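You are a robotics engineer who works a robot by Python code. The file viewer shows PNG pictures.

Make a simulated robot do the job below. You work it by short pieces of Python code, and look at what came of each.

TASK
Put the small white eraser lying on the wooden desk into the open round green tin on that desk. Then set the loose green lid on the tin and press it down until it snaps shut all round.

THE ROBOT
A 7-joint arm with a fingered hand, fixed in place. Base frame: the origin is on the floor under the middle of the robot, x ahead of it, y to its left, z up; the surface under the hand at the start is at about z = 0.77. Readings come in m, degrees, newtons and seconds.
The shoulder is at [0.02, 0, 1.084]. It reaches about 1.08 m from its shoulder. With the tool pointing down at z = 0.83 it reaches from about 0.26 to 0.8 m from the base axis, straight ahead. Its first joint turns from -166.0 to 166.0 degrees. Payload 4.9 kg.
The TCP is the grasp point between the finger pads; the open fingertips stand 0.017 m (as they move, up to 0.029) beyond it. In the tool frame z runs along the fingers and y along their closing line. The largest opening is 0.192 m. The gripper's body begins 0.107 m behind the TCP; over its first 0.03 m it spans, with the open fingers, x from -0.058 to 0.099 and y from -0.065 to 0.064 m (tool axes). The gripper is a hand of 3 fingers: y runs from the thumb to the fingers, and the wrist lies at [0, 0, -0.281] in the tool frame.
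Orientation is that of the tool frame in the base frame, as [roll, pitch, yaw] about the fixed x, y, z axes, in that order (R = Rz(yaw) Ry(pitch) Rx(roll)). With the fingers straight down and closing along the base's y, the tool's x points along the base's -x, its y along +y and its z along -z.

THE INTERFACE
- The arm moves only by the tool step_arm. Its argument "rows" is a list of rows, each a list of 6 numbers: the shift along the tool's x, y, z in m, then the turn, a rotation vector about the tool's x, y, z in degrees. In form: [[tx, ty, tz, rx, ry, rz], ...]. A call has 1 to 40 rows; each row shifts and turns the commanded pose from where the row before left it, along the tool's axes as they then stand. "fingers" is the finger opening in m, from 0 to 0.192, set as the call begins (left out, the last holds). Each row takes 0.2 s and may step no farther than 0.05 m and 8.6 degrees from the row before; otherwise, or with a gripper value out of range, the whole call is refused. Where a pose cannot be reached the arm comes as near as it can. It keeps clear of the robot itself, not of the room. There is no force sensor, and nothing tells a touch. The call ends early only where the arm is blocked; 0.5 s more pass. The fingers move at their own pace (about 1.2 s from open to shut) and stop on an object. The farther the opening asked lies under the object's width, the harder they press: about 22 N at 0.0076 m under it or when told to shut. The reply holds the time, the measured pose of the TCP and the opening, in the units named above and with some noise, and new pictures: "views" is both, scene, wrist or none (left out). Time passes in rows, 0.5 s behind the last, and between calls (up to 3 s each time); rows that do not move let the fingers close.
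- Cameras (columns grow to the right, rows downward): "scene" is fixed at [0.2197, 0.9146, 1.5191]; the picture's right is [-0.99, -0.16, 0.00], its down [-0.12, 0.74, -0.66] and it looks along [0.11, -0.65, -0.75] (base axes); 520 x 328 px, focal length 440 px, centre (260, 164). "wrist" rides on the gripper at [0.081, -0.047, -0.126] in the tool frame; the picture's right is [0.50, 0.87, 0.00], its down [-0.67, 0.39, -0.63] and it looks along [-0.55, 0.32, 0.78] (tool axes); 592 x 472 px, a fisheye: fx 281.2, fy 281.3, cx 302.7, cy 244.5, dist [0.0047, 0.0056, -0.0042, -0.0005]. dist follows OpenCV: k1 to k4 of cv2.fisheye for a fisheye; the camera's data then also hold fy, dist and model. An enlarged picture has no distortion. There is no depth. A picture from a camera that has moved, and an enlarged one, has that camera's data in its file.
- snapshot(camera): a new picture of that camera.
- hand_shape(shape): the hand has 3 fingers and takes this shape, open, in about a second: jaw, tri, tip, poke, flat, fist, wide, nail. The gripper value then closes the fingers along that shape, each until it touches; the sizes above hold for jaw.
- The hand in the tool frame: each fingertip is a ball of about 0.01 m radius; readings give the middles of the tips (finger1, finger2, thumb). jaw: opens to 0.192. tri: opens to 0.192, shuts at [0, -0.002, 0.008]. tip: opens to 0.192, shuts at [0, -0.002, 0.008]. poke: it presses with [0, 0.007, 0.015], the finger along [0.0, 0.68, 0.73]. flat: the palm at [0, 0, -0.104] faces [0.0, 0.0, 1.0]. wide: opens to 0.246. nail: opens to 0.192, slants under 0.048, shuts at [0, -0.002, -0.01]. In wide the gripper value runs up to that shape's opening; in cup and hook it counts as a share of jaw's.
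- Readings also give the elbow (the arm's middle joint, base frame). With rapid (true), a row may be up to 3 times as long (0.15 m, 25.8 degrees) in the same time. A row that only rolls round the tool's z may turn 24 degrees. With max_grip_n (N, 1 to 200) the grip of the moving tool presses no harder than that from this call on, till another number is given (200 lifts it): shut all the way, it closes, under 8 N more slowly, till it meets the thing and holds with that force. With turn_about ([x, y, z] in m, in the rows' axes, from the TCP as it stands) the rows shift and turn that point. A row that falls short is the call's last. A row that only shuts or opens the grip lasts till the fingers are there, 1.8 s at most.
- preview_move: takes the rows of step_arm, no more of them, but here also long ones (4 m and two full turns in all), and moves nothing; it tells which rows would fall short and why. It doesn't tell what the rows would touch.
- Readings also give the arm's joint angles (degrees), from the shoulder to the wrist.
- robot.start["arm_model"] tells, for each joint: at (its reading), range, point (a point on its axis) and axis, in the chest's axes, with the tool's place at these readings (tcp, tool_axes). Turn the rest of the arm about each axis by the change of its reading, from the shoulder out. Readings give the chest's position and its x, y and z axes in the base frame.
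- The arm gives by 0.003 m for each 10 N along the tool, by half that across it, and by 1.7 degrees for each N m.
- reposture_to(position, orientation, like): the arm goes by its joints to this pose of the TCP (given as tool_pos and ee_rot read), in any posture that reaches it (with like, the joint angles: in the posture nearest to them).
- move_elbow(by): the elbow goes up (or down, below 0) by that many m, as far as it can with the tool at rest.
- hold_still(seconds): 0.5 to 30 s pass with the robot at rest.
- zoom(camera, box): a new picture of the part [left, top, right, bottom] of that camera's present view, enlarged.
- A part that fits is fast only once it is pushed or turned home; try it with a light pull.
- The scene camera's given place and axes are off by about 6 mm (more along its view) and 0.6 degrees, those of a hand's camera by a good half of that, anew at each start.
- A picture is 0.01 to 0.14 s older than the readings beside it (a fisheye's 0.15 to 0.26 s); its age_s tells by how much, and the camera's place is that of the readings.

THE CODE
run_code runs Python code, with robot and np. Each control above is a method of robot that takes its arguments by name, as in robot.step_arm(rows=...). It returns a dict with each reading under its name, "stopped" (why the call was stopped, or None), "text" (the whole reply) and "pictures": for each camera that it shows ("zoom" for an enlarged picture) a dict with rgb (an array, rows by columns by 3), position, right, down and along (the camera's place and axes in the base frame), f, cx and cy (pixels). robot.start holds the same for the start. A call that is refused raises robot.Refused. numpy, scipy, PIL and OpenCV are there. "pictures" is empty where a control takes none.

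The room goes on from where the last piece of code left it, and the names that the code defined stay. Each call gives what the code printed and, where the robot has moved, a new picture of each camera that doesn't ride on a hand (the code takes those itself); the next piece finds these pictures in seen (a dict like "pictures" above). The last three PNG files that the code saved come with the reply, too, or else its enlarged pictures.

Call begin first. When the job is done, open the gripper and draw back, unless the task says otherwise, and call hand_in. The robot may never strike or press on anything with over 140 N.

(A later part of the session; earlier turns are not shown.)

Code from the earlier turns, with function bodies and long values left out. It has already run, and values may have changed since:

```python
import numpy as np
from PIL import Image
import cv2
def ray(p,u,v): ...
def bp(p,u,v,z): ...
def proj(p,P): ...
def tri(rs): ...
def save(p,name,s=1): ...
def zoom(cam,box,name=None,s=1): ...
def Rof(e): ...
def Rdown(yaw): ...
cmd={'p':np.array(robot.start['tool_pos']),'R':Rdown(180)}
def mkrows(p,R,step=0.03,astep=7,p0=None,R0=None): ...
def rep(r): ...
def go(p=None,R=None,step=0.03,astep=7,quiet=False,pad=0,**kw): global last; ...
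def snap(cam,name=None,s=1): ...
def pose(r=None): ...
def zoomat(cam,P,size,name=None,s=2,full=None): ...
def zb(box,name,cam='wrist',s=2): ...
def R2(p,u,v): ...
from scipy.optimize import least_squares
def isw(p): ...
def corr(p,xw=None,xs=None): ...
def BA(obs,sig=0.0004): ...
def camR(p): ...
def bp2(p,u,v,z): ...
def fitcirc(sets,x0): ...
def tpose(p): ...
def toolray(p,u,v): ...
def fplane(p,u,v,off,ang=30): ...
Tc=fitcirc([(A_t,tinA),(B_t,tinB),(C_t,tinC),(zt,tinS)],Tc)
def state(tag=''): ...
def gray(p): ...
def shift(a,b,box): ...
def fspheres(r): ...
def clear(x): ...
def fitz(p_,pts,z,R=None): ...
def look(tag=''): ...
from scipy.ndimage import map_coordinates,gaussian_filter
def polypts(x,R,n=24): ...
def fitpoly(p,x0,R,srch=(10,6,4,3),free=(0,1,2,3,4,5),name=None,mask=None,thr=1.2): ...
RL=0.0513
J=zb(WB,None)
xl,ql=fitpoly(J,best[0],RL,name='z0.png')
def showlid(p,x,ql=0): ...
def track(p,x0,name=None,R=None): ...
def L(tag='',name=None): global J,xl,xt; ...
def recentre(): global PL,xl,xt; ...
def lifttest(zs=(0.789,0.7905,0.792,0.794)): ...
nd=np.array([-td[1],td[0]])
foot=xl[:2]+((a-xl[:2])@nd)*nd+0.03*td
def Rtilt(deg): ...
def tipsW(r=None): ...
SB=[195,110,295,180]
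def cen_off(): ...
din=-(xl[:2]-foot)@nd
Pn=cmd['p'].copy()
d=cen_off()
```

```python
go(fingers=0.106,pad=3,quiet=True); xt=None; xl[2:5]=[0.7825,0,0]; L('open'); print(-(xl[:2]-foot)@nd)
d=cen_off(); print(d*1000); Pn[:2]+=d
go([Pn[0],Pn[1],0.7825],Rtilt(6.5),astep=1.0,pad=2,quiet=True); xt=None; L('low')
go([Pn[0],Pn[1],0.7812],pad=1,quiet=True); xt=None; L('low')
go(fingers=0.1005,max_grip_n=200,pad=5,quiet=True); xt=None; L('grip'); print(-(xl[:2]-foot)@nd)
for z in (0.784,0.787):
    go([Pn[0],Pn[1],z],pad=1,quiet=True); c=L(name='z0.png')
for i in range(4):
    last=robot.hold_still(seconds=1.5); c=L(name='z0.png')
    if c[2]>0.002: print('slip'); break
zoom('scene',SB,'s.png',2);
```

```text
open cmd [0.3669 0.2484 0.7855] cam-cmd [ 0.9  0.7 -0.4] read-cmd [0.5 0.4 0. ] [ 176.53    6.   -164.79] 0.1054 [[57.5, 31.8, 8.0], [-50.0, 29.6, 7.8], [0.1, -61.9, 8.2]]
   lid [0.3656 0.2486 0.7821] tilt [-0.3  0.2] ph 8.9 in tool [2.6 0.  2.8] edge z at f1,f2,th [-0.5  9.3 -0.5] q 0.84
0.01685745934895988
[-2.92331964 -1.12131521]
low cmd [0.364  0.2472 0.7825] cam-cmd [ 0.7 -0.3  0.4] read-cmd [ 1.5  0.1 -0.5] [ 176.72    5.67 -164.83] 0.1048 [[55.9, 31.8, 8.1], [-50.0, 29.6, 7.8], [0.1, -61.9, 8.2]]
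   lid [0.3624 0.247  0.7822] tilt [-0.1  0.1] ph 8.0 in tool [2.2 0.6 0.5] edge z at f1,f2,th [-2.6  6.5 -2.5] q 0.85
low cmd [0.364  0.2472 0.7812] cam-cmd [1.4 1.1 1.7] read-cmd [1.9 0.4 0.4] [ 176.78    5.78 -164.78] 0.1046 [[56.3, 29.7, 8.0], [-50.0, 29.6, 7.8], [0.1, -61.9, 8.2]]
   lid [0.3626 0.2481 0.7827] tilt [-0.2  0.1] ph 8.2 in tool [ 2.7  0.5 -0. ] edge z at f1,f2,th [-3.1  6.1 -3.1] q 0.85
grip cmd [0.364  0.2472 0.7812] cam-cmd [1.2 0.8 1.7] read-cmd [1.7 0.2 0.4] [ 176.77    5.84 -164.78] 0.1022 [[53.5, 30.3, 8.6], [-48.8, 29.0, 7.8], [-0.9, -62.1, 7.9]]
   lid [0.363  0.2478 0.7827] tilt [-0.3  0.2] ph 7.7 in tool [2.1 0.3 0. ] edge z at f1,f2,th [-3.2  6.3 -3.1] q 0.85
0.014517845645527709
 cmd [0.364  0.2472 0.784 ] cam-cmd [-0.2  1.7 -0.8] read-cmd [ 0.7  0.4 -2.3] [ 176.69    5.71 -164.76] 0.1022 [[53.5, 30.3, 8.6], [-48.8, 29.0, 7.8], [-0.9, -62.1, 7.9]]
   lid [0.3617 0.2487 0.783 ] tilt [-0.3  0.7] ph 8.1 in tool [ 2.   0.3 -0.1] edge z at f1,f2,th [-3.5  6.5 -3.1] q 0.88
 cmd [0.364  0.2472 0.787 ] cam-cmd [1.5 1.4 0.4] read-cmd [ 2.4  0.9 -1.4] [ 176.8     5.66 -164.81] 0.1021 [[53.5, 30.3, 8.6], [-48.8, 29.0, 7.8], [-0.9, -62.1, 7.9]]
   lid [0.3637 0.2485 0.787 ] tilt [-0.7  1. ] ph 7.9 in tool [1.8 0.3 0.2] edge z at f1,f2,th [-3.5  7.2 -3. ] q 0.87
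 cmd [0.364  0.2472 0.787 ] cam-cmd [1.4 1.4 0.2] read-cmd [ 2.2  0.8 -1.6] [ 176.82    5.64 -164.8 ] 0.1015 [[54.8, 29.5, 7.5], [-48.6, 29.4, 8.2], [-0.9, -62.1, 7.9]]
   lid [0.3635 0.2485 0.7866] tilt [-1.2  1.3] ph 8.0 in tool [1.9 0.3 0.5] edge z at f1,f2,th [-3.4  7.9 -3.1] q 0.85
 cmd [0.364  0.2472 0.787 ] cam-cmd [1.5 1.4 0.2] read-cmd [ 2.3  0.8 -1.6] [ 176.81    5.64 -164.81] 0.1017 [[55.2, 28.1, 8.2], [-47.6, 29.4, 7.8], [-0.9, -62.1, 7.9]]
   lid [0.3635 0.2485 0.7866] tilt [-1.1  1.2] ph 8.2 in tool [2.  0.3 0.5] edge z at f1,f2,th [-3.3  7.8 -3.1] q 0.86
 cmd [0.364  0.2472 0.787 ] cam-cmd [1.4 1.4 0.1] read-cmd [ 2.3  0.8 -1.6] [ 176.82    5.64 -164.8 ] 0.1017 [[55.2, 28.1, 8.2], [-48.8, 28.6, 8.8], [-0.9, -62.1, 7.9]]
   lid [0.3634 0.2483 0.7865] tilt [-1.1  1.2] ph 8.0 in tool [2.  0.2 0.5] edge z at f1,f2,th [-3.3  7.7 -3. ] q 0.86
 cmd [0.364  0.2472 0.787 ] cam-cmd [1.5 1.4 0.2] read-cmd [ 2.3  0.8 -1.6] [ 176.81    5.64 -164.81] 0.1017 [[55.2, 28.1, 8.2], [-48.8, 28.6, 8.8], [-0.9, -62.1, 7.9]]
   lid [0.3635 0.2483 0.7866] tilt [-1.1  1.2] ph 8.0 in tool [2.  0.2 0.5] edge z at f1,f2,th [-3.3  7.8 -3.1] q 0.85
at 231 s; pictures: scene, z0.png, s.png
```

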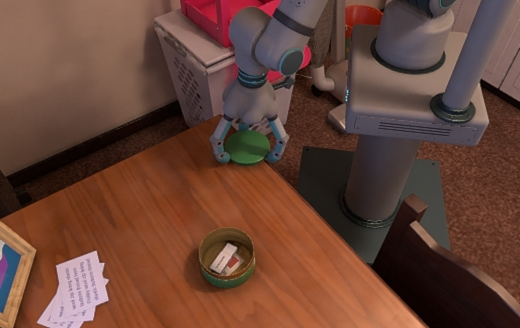

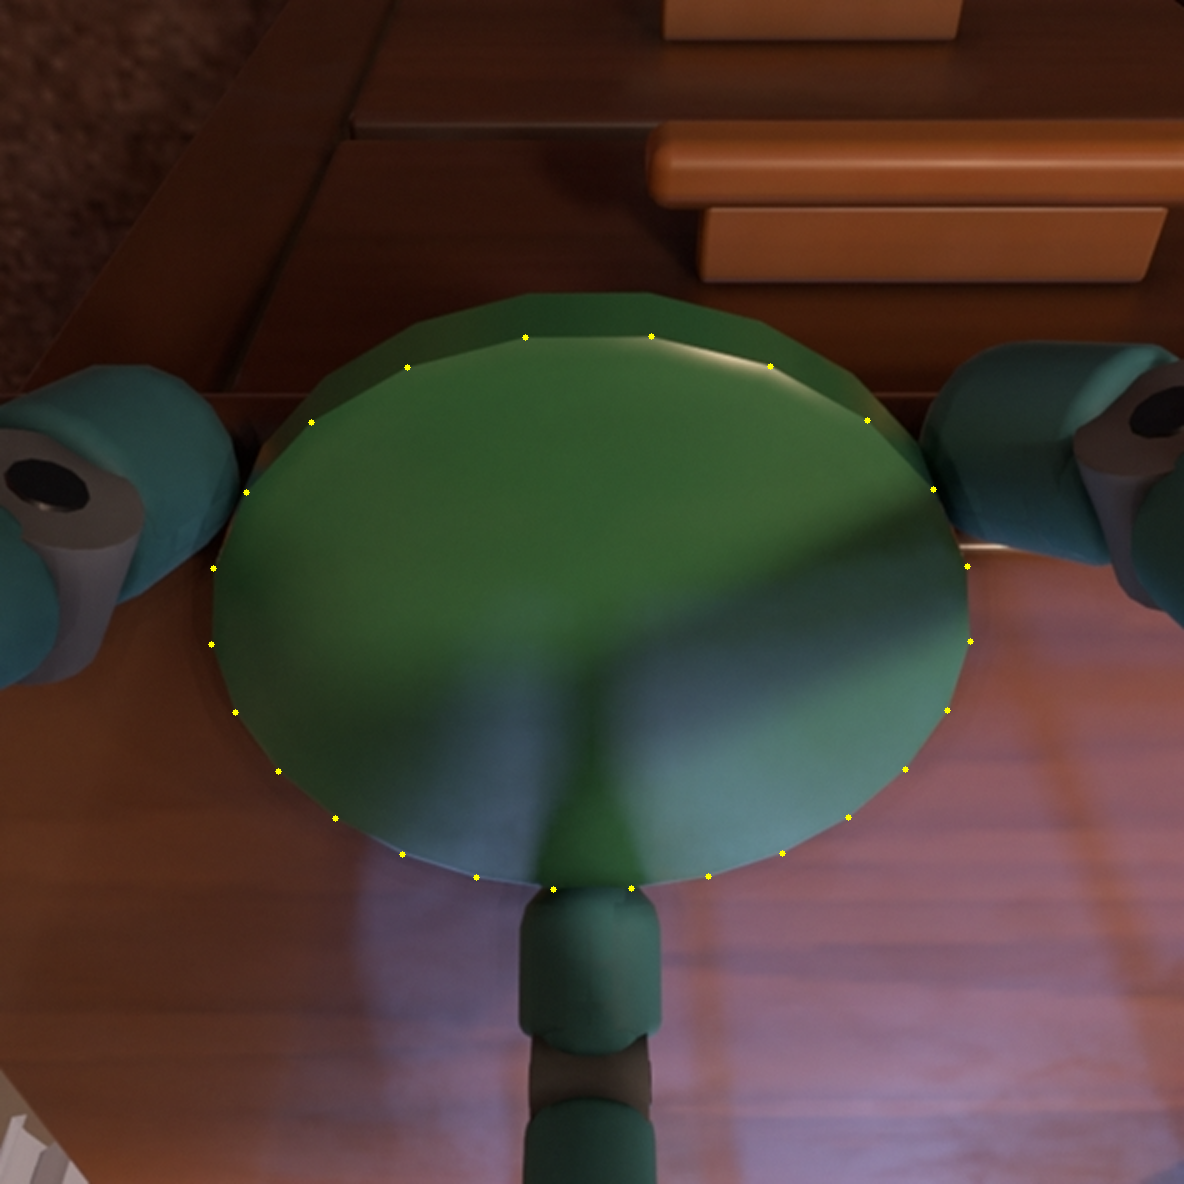

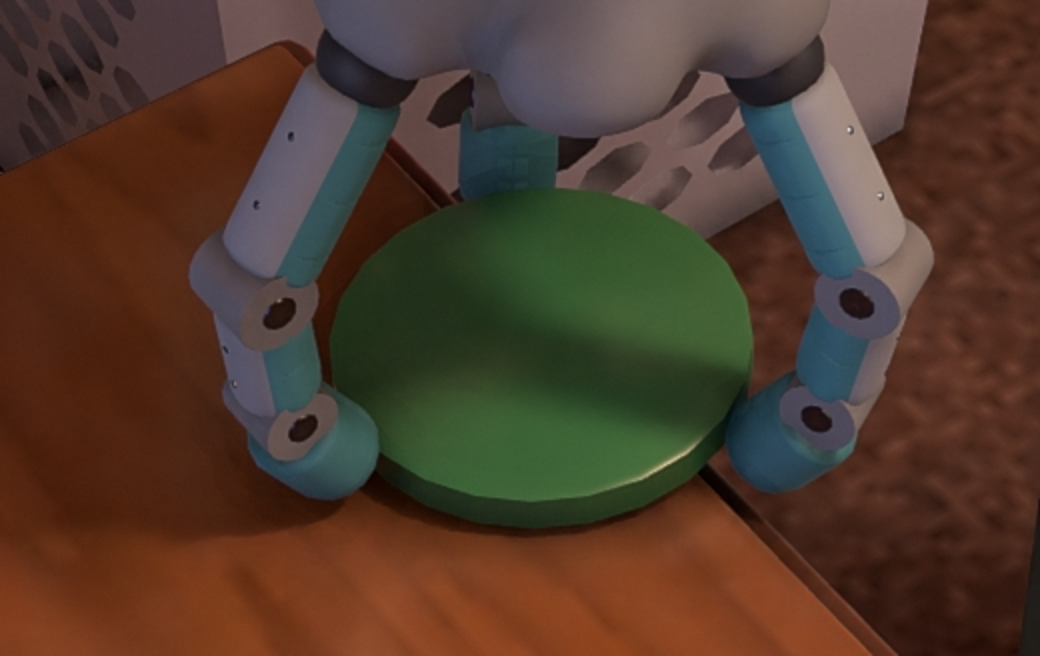

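```python
go(np.r_[Pn[:2]-0.006*nd,0.790],step=0.003,pad=1,quiet=True); c=L()
last=robot.hold_still(seconds=1.5); c=L()
if c[2]<0.0012:
    go(np.r_[Pn[:2]-0.012*nd,0.7945],step=0.003,quiet=True)
    go(np.r_[Pn[:2]-0.06*nd,0.7955],step=0.007,pad=1,quiet=True); c=L()
    for i in range(3):
        last=robot.hold_still(seconds=2); c=L(name='z0.png')
zoomat('scene',xl[:3],0.10,'s.png');
```

```text
cmd [0.3682 0.2515 0.79  ] cam-cmd [ 0.9  1.8 -0.4] read-cmd [1.  0.7 0.3] [ 176.75    5.65 -164.86] 0.1017 [[55.2, 28.1, 8.2], [-48.8, 28.6, 8.8], [-0.9, -62.1, 7.9]]
   lid [0.3672 0.253  0.789 ] tilt [-1.   1.2] ph 7.9 in tool [2.  0.2 0.5] edge z at f1,f2,th [-3.3  7.8 -3. ] q 0.85
 cmd [0.3682 0.2515 0.79  ] cam-cmd [ 1.   1.8 -0.3] read-cmd [1.1 0.7 0.3] [ 176.72    5.69 -164.88] 0.1021 [[55.2, 28.1, 8.2], [-48.9, 28.8, 6.3], [-0.9, -62.1, 7.9]]
   lid [0.3673 0.2532 0.789 ] tilt [-0.9  1. ] ph 8.1 in tool [1.9 0.3 0.5] edge z at f1,f2,th [-3.2  7.6 -3. ] q 0.85
 cmd [0.4062 0.2898 0.7955] cam-cmd [ 0.6  0.3 -0.4] read-cmd [ 1.1  0.2 -1.5] [ 176.8     5.61 -164.9 ] 0.1021 [[53.7, 28.6, 6.8], [-48.9, 28.8, 6.3], [-0.9, -62.1, 7.9]]
   lid [0.4051 0.2898 0.7947] tilt [-0.9  1.3] ph 8.1 in tool [1.8 0.2 0.3] edge z at f1,f2,th [-3.7  7.5 -3.1] q 0.85
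 cmd [0.4062 0.2898 0.7955] cam-cmd [ 0.5  0.2 -0.4] read-cmd [ 1.   0.1 -1.6] [ 176.78    5.64 -164.9 ] 0.1021 [[53.7, 28.6, 6.8], [-48.9, 28.8, 6.3], [-0.9, -62.1, 7.9]]
   lid [0.405  0.2898 0.7946] tilt [-0.9  1.3] ph 8.0 in tool [1.8 0.2 0.3] edge z at f1,f2,th [-3.7  7.5 -3.1] q 0.85
 cmd [0.4062 0.2898 0.7955] cam-cmd [ 0.5  0.2 -0.4] read-cmd [ 1.   0.1 -1.6] [ 176.78    5.64 -164.91] 0.1021 [[53.7, 28.6, 6.8], [-48.9, 28.8, 6.3], [-0.1, -62.6, 7.1]]
   lid [0.4051 0.2898 0.7947] tilt [-1.1  1.3] ph 7.9 in tool [1.7 0.2 0.2] edge z at f1,f2,th [-3.7  7.6 -3.3] q 0.84
 cmd [0.4062 0.2898 0.7955] cam-cmd [ 0.5  0.2 -0.4] read-cmd [ 1.   0.1 -1.6] [ 176.78    5.64 -164.9 ] 0.1018 [[53.9, 30.3, 8.6], [-49.2, 29.5, 8.4], [-0.1, -62.6, 7.1]]
   lid [0.405  0.2901 0.7943] tilt [-1.4  1. ] ph 7.9 in tool [1.7 0.4 0.6] edge z at f1,f2,th [-2.9  8.  -3.3] q 0.85
at 243 s; pictures: scene, z0.png, s.png
```

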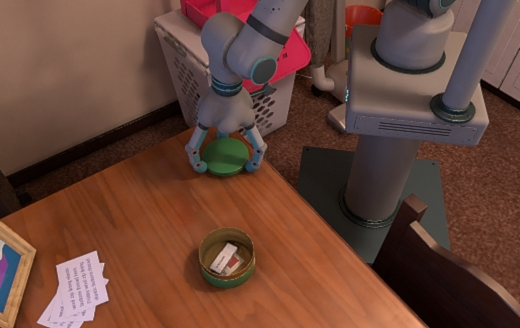

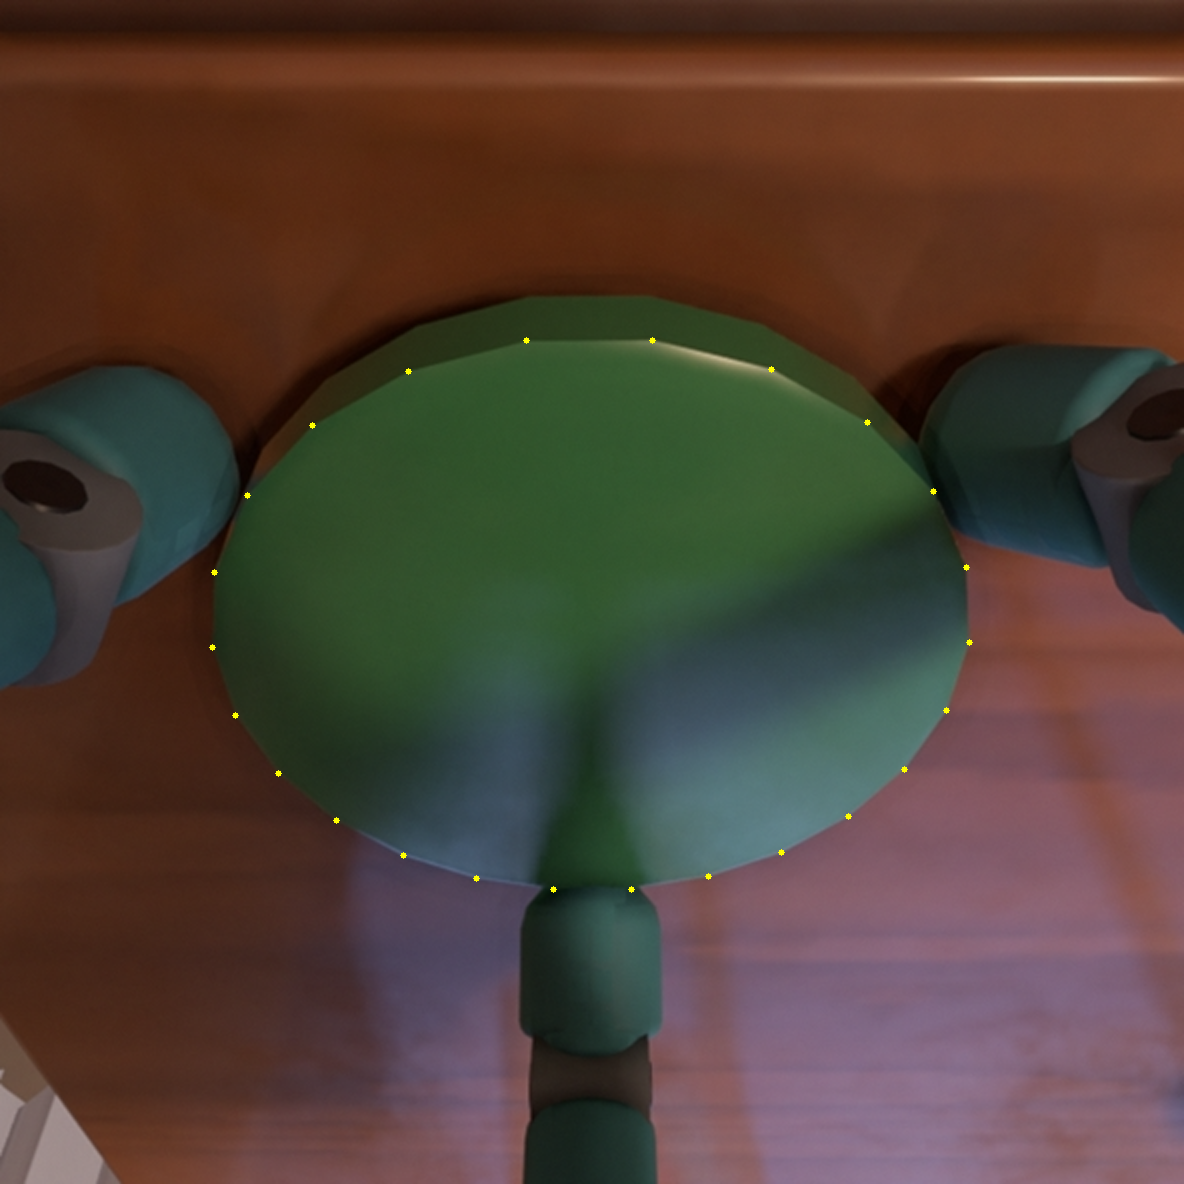

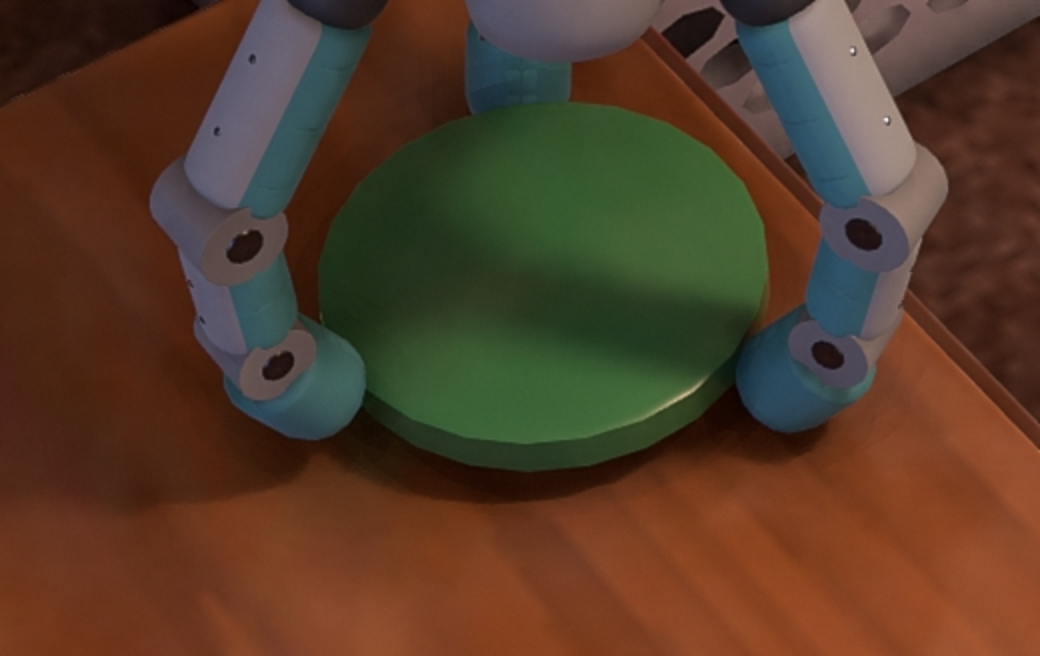

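```python
TB=[174,215,282,292]
St=zoom('scene',TB)
RT=0.0496
best=max((fitpoly(St,[Tc[0],Tc[1],Tc[2],0,0,ph],RT,free=(0,1,5),srch=(5,3,2)) for ph in np.radians([0,4,8,12])),key=lambda t:t[1])
xs_t,q_=fitpoly(St,best[0],RT,free=(0,1,5),srch=(2,2),name='s0.png'); print('tin scene',xs_t,q_)
go([0.42,0.36,0.798],Rtilt(7.9),step=0.008,quiet=True)
go([0.41,0.385,0.852],step=0.008,quiet=True)
go([Tc[0]+0.001,Tc[1],0.852],step=0.011,pad=1,quiet=True)
c=L(name='z0.png')
S1=zoom('scene',TB,'s.png',2)
```

```text
tin scene [0.34835342 0.54015998 0.82244719 0.         0.         0.16895608] 0.45833333333333326
 cmd [0.3482 0.5399 0.852 ] cam-cmd [0.1 0.5 1.5] read-cmd [0.9 2.  0. ] [ 176.14    6.71 -164.98] 0.102 [[54.1, 29.3, 7.5], [-49.8, 28.7, 7.0], [-0.1, -61.6, 7.9]]
   lid [0.3468 0.5404 0.8528] tilt [-0.5  0.5] ph 8.1 in tool [1.5 0.4 0.6] edge z at f1,f2,th [-3.2  8.3 -3.2] q 0.79
at 251 s; pictures: scene, s0.png, z0.png, s.png
```

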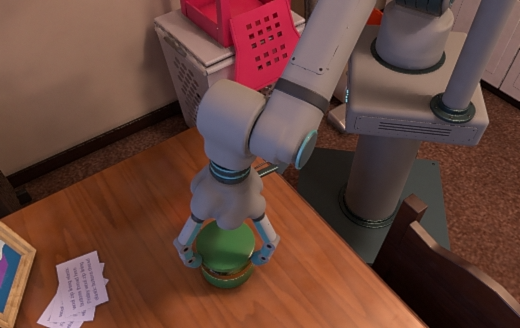

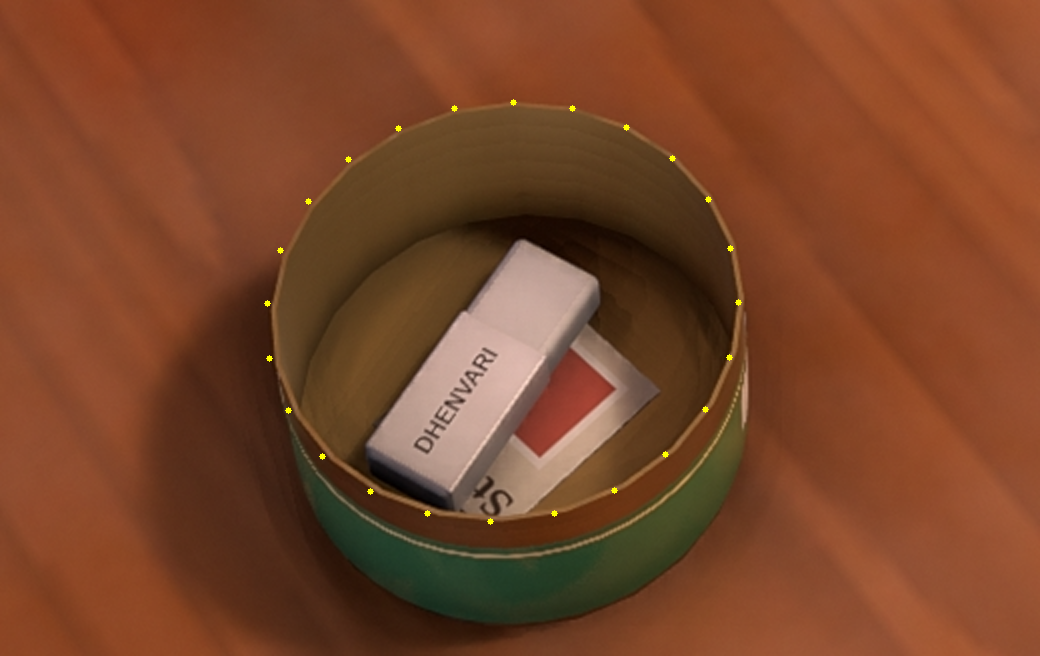

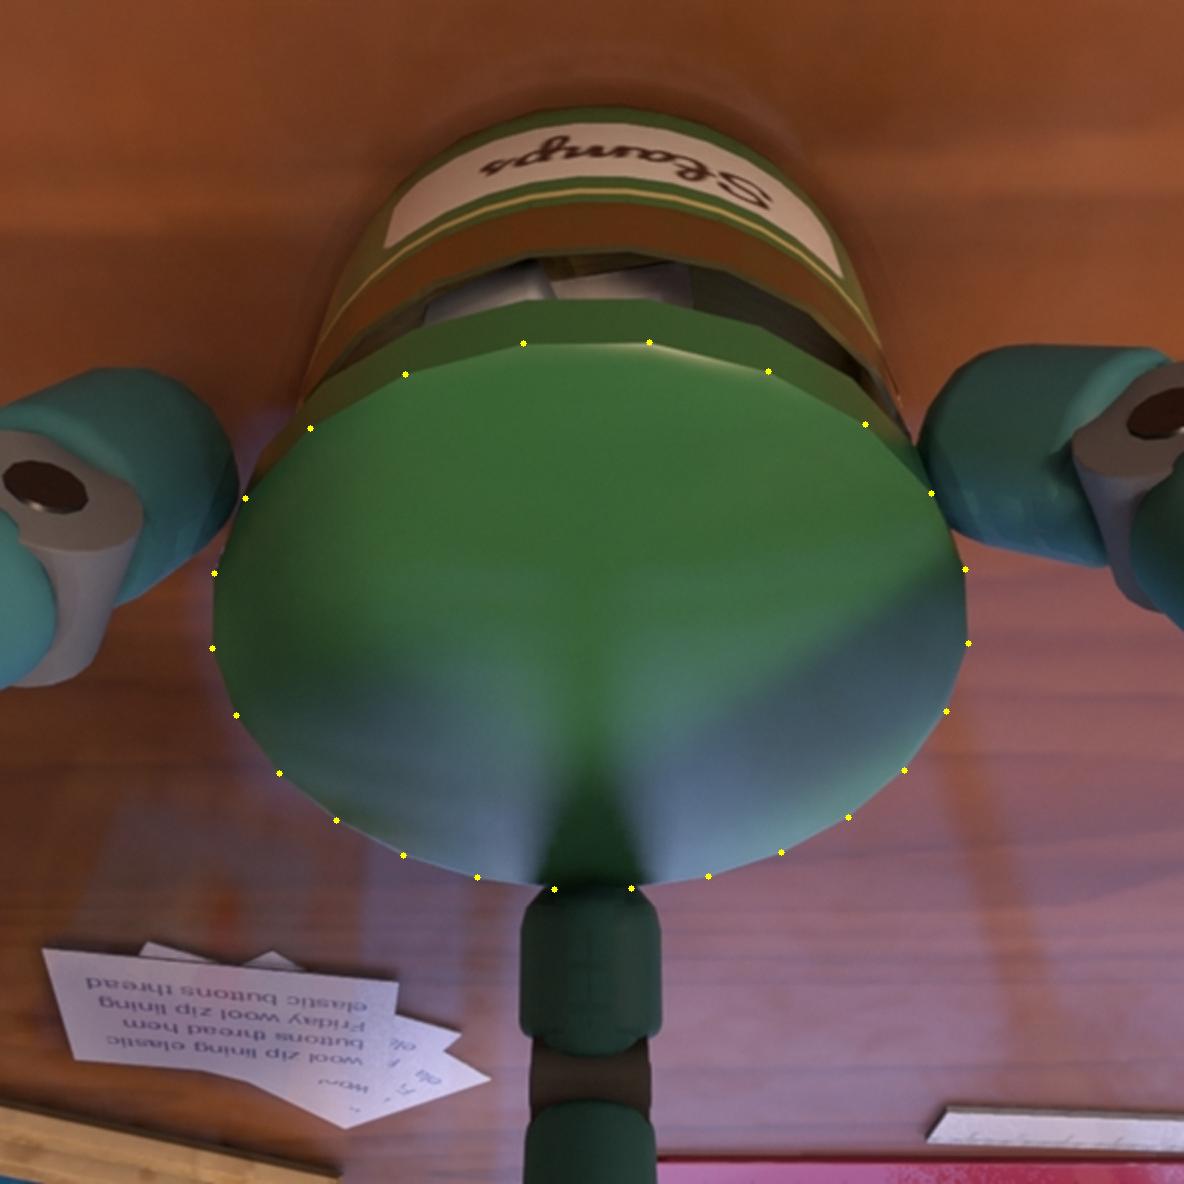

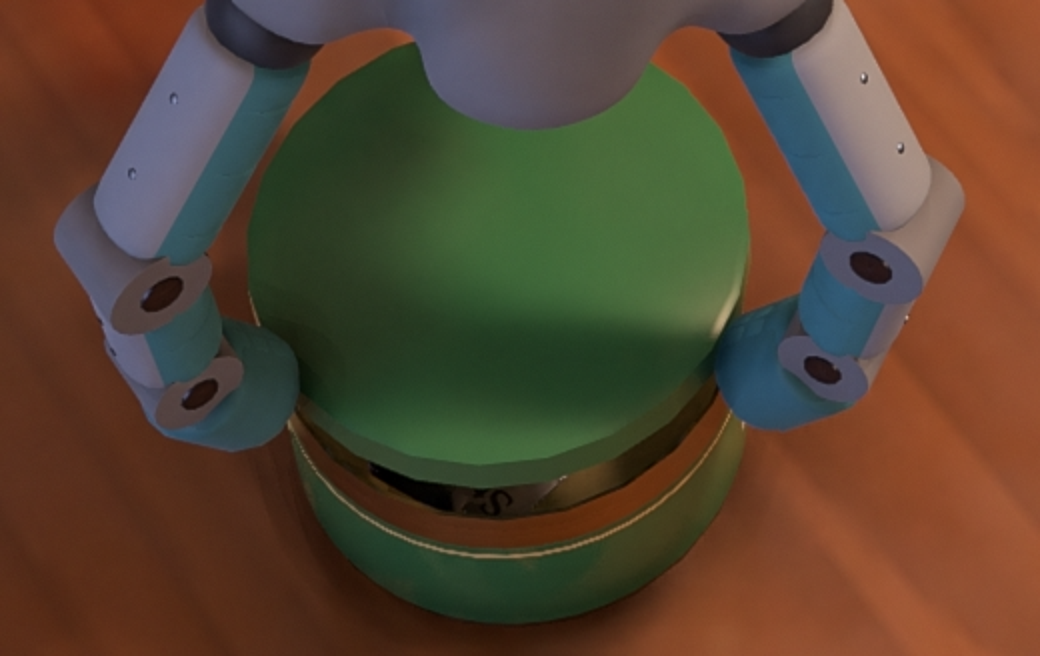

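```python
def rel(J,S,xl,nameW=None,nameS=None,zt_=0.8224,mW=None):
    # lid outline in wrist picture to mask the tin's hidden part
    q=corr(J); lb=proj(q,polypts(np.r_[xl[:2],xl[2]-0.0097,xl[3:]],RL)); lt=proj(q,polypts(xl,RL))
    hull=cv2.convexHull(np.vstack([lb,lt]).astype(np.float32))
    m=lambda S_: np.array([cv2.pointPolygonTest(hull,(float(a),float(b)),True)<-4 and b<215 for a,b in S_])
    cand=[fitpoly(J,[0.3474+dx,0.5402+dy,zt_,0,0,0.169],RT,free=(0,1),srch=(4,3,2),mask=m) for dx in (-0.0015,0,0.0015) for dy in (-0.0015,0,0.0015)]
    best=max(cand,key=lambda t:t[1]); xw,qw=fitpoly(J,best[0],RT,free=(0,1),srch=(2,),mask=m,name=nameW)
    cand=[fitpoly(S,np.r_[xl[0]+dx,xl[1]+dy,xl[2:]],RL,free=(0,1,5),srch=(6,4,2)) for dx in (-0.001,0.001) for dy in (-0.001,0.001)]
    best=max(cand,key=lambda t:t[1]); xs,qs=fitpoly(S,best[0],RL,free=(0,1,5),srch=(2,),name=nameS)
    dw=xw[:2]-xl[:2]; ds=np.array([0.3473,0.5400])-xs[:2]
    lw=np.array([-nd[1],nd[0]]); v=corr(S)['position'][:2]-Tc[:2]; v/=np.linalg.norm(v); ls=np.array([-v[1],v[0]])
    d=np.linalg.solve(np.array([lw,ls]),[lw@dw,ls@ds])
    print('tin-lid: wrist',np.round(dw*1000,1),round(qw,2),'scene',np.round(ds*1000,1),round(qs,2),'lateral-only',np.round(d*1000,1),'tin in wrist',np.round(xw[:2],4))
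    return dw,ds,d
dw,ds,d=rel(J,S1,xl,'z0.png','s.png')
```

```text
tin-lid: wrist [0.  2.2] 0.22 scene [ 0.2 -1.3] 0.76 lateral-only [-0.7  1.4] tin in wrist [0.3468 0.5426]
at 251 s; pictures: z0.png, s.png
```

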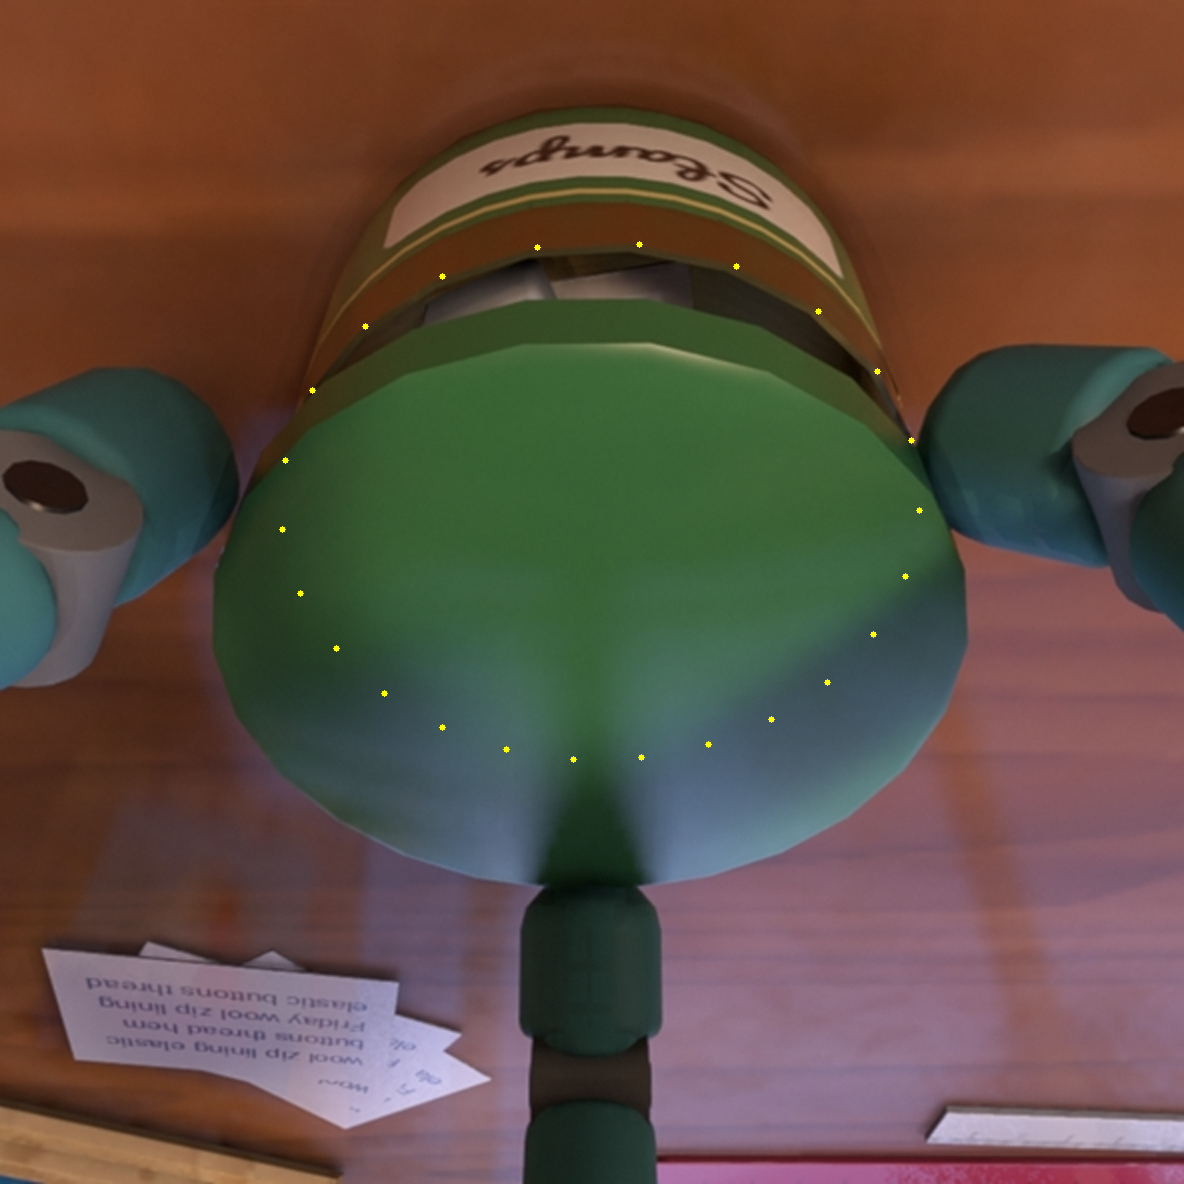

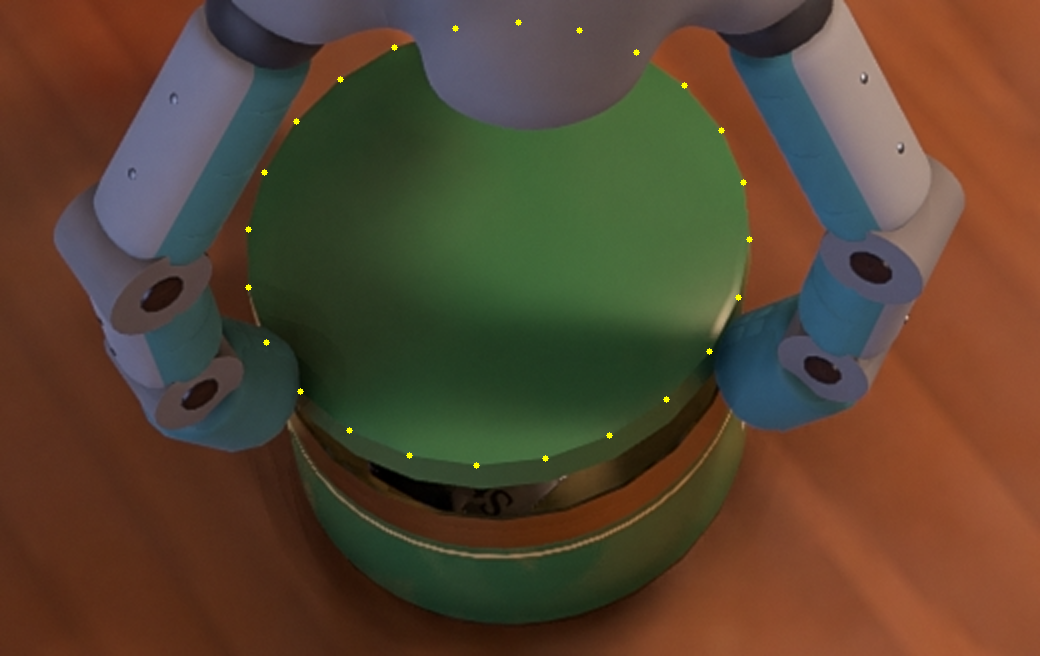

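```python
Pt=cmd['p'].copy(); Pt[:2]+=d
go([Pt[0],Pt[1],0.8375],Rtilt(8.2),step=0.004,pad=1,quiet=True)
c=L(); S1=zoom('scene',TB)
dw,ds,d=rel(J,S1,xl,'z0.png','s.png')
```

```text
cmd [0.3475 0.5413 0.8375] cam-cmd [ 1.   1.6 -0.1] read-cmd [ 1.   0.1 -1.4] [ 176.11    7.2  -164.97] 0.1021 [[54.1, 29.3, 7.5], [-49.8, 28.7, 7.0], [-0.1, -61.6, 7.9]]
   lid [0.3469 0.5429 0.8363] tilt [-0.1 -0.2] ph 8.1 in tool [1.6 0.3 0.9] edge z at f1,f2,th [-2.8  8.2 -2.7] q 0.81
numpy/_core/fromnumeric.py:3860: RuntimeWarning: Mean of empty slice.
  return _methods._mean(a, axis=axis, dtype=dtype,
numpy/_core/_methods.py:144: RuntimeWarning: invalid value encountered in scalar divide
  ret = ret.dtype.type(ret / rcount)
tin-lid: wrist [-3.3 -4.6] 0.09 scene [ 0.6 -1.4] 0.6 lateral-only [ 0.4 -0.9] tin in wrist [0.3437 0.5384]
at 252 s; pictures: scene, z0.png, s.png
```

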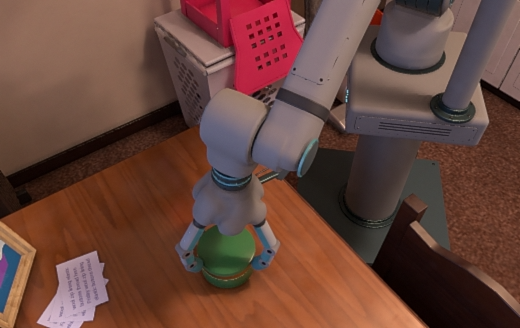

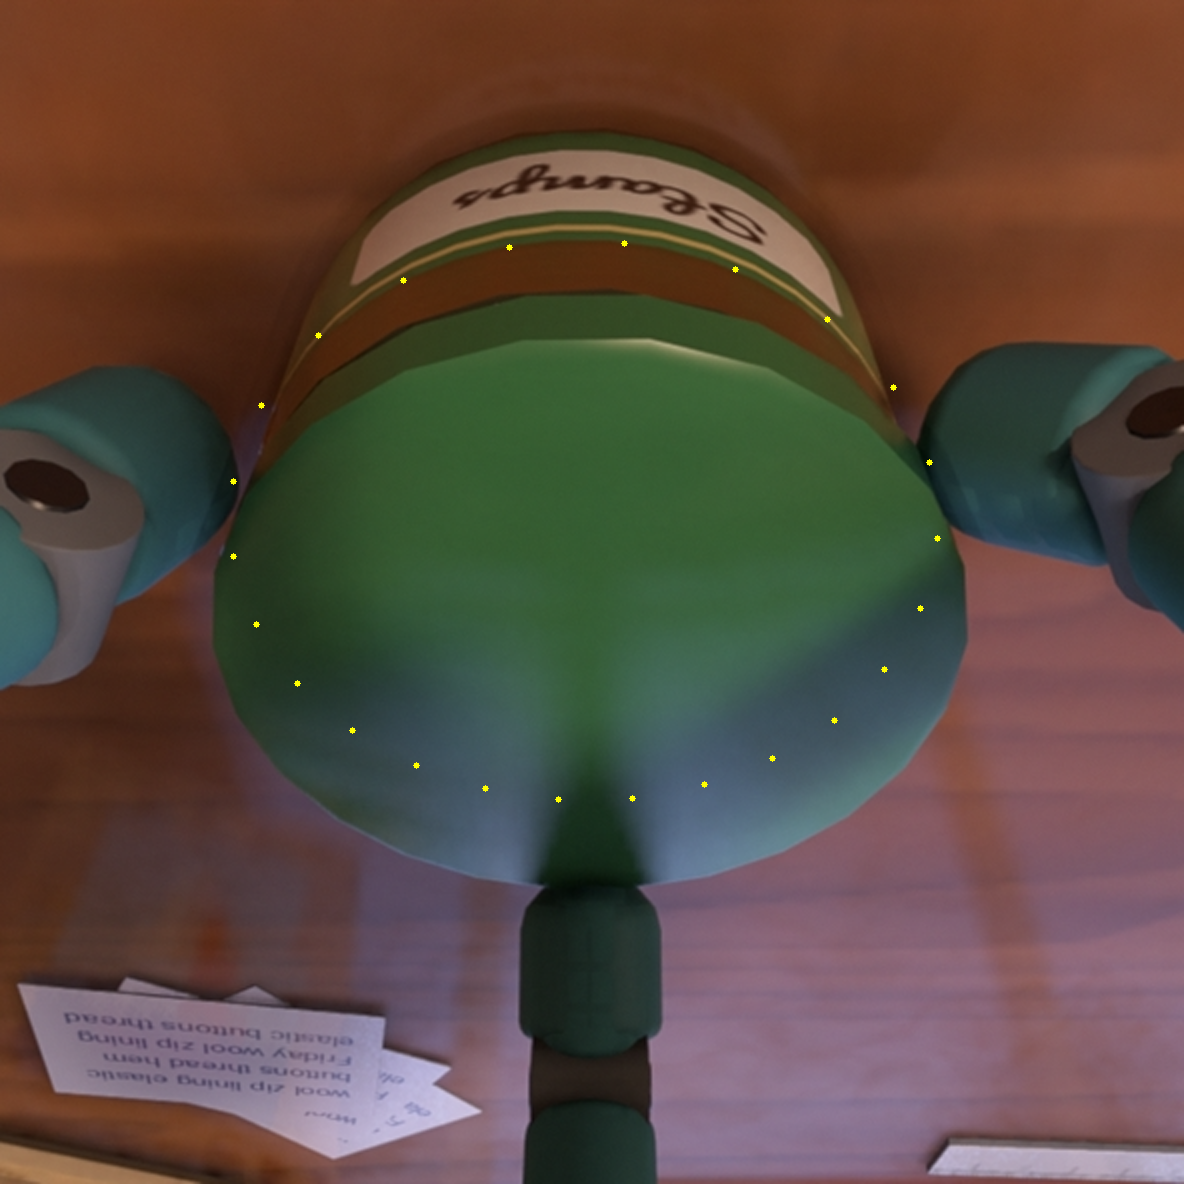

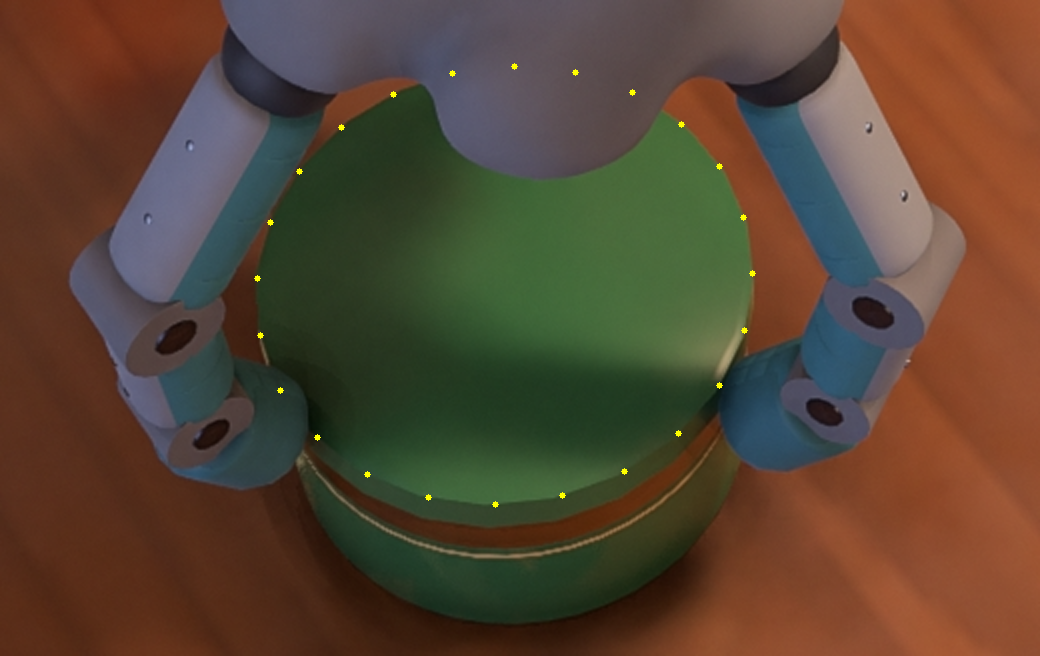

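```python
def ringpts(p,x,R,angs,hw=5,mode='max'):
    q=corr(p); im=gaussian_filter(p['rgb'][...,0].astype(float),0.8); out=[]
    for a in angs:
        f=lambda aa: proj(q,[x[0]+R*np.cos(aa),x[1]+R*np.sin(aa),x[2]])[0]
        s=f(a); t=f(a+0.01)-s; t/=np.linalg.norm(t); n=np.array([t[1],-t[0]]); k=np.arange(-hw,hw+.01,0.2)
        G=s+k[:,None]*n; pr=map_coordinates(im,[G[:,1],G[:,0]],order=3); pr=pr-gaussian_filter(pr,10)
        out.append(G[pr.argmax()])
    return np.array(out)
def bp1(p,pts,z): return np.array([bp(corr(p),u,v,z)[:2] for u,v in pts])
pts=ringpts(St,[0.3473,0.54,0.8075],0.0497,np.radians(np.arange(50,170,3)),hw=4)
for z in (0.806,0.807,0.808,0.809):
    P_=bp1(St,pts,z); s=least_squares(lambda x:(np.hypot(*(P_-x).T)-0.0497)*1000,[0.347,0.54],loss='cauchy',f_scale=0.2); print(z,s.x,np.median(np.abs(s.fun)))
def ringW(J,zr,x0,name=None):
    x=np.r_[x0,zr]
    for hw in (6,3):
        pts=ringpts(J,x,0.0497,np.radians(np.arange(180,271,2)),hw=hw); P_=bp1(J,pts,zr)
        s=least_squares(lambda x:(np.hypot(*(P_-x).T)-0.0497)*1000,x[:2],loss='cauchy',f_scale=0.15); x[:2]=s.x
    if name:
        I=cv2.resize(J['rgb'],None,fx=2,fy=2,interpolation=cv2.INTER_CUBIC)
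        for v in pts: cv2.circle(I,tuple(np.round(v*2+0.5).astype(int)),2,(255,0,255),-1)
        Image.fromarray(I[:600]).save(name)
    return x[:2],np.median(np.abs(s.fun))
for z in (0.806,0.807,0.808,0.809):
    t_,e=ringW(J,z,[0.3473,0.541],'z0.png'); print(z,t_,e,'tin-lid',(t_-xl[:2])*1000,'lat',(t_-xl[:2])@np.array([-nd[1],nd[0]])*1000)
```

```text
0.806 [0.34743414 0.5396584 ] 0.03020711321191638
0.807 [0.3472796 0.540112 ] 0.02544047698807908
0.808 [0.34712632 0.54056579] 0.030136621765968624
0.809 [0.34697419 0.54101991] 0.02787431558622447
0.806 [0.34782068 0.54203563] 0.04003356398400368 tin-lid [ 0.89646489 -0.88786011] lat 1.2617227075065798
0.807 [0.34752814 0.54177757] 0.022947343867617265 tin-lid [ 0.60392259 -1.14592062] lat 1.2357199435086255
0.808 [0.34724021 0.541503  ] 0.02462544646159373 tin-lid [ 0.31599098 -1.42048982] lat 1.2246156880691432
0.809 [0.34695225 0.5412308 ] 0.04775584522011267 tin-lid [ 0.02802712 -1.69268895] lat 1.2118196358062763
at 252 s; pictures: z0.png
```

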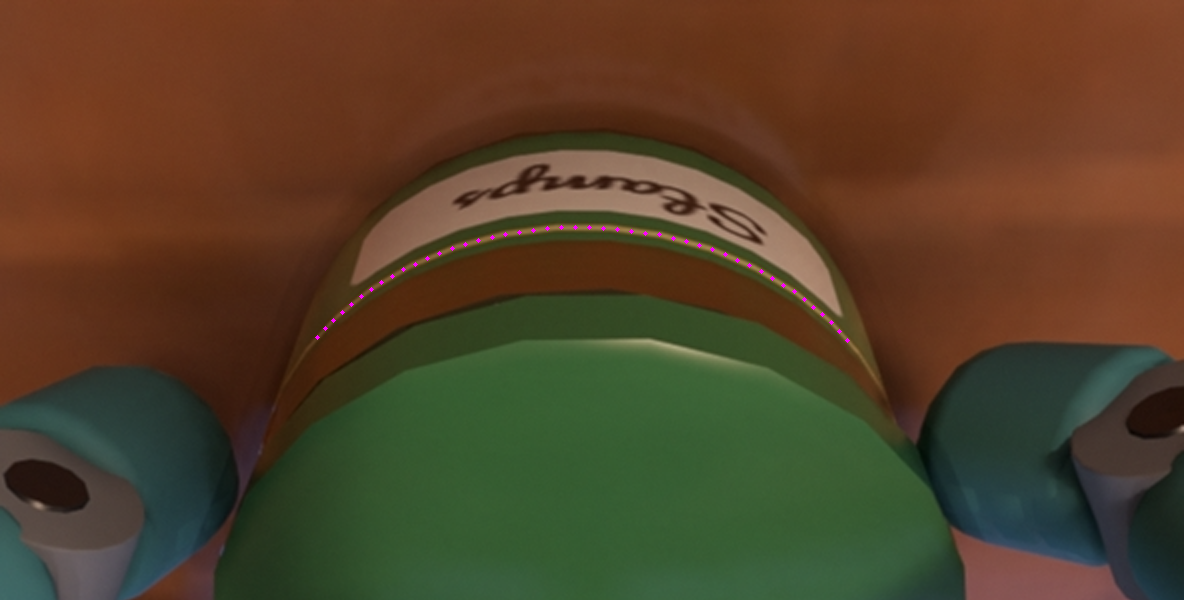

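```python
def rel2(nameW=None,nameS=None):
    global S1
    c=L(name=nameW); S1=zoom('scene',TB)
    t_,e=ringW(J,0.807,xl[:2])
    pts=ringpts(S1,[0.3473,0.54,0.807],0.0497,np.radians(np.arange(65,155,3)),hw=3); P_=bp1(S1,pts,0.807)
    ts=least_squares(lambda x:(np.hypot(*(P_-x).T)-0.0497)*1000,[0.347,0.54],loss='cauchy',f_scale=0.2).x
    cand=[fitpoly(S1,np.r_[xl[0]+dx,xl[1]+dy,xl[2:]],RL,free=(0,1,5),srch=(6,4,2)) for dx in (-0.001,0.001) for dy in (-0.002,0.0)]
    best=max(cand,key=lambda t:t[1]); xs,qs=fitpoly(S1,best[0],RL,free=(0,1,5),srch=(2,),name=nameS)
    dw=t_-xl[:2]; ds=ts-xs[:2]
    lw=np.array([-nd[1],nd[0]]); v=corr(S1)['position'][:2]-Tc[:2]; v/=np.linalg.norm(v); ls=np.array([-v[1],v[0]])
    d=np.linalg.solve(np.array([lw,ls]),[lw@dw,ls@ds])
    print('   tin-lid: wrist',np.round(dw*1000,1),round(e,2),'scene',np.round(ds*1000,1),round(qs,2),'lateral',np.round(d*1000,1),'tin(scene)',np.round(ts,4))
    return dw,ds,d
Pt[:2]+=[0.0006,-0.0012]
go([Pt[0],Pt[1],0.8345],step=0.003,pad=1,quiet=True); dw,ds,d=rel2('z0.png','s.png')
```

```text
cmd [0.3481 0.5401 0.8345] cam-cmd [ 1.3  0.2 -0.7] read-cmd [-0.2  0.4 -0.6] [ 176.06    7.05 -164.92] 0.1021 [[54.1, 29.3, 7.5], [-49.8, 28.7, 7.0], [-0.1, -61.6, 7.9]]
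   lid [0.3478 0.5403 0.8328] tilt [-0.1 -0. ] ph 8.2 in tool [1.6 0.3 0.8] edge z at f1,f2,th [-2.9  8.1 -2.8] q 0.82
   tin-lid: wrist [-0.2  0.3] 0.03 scene [-0.1  0.8] 0.45 lateral [-0.   0.5] tin(scene) [0.3473 0.5401]
at 253 s; pictures: scene, z0.png, s.png
```

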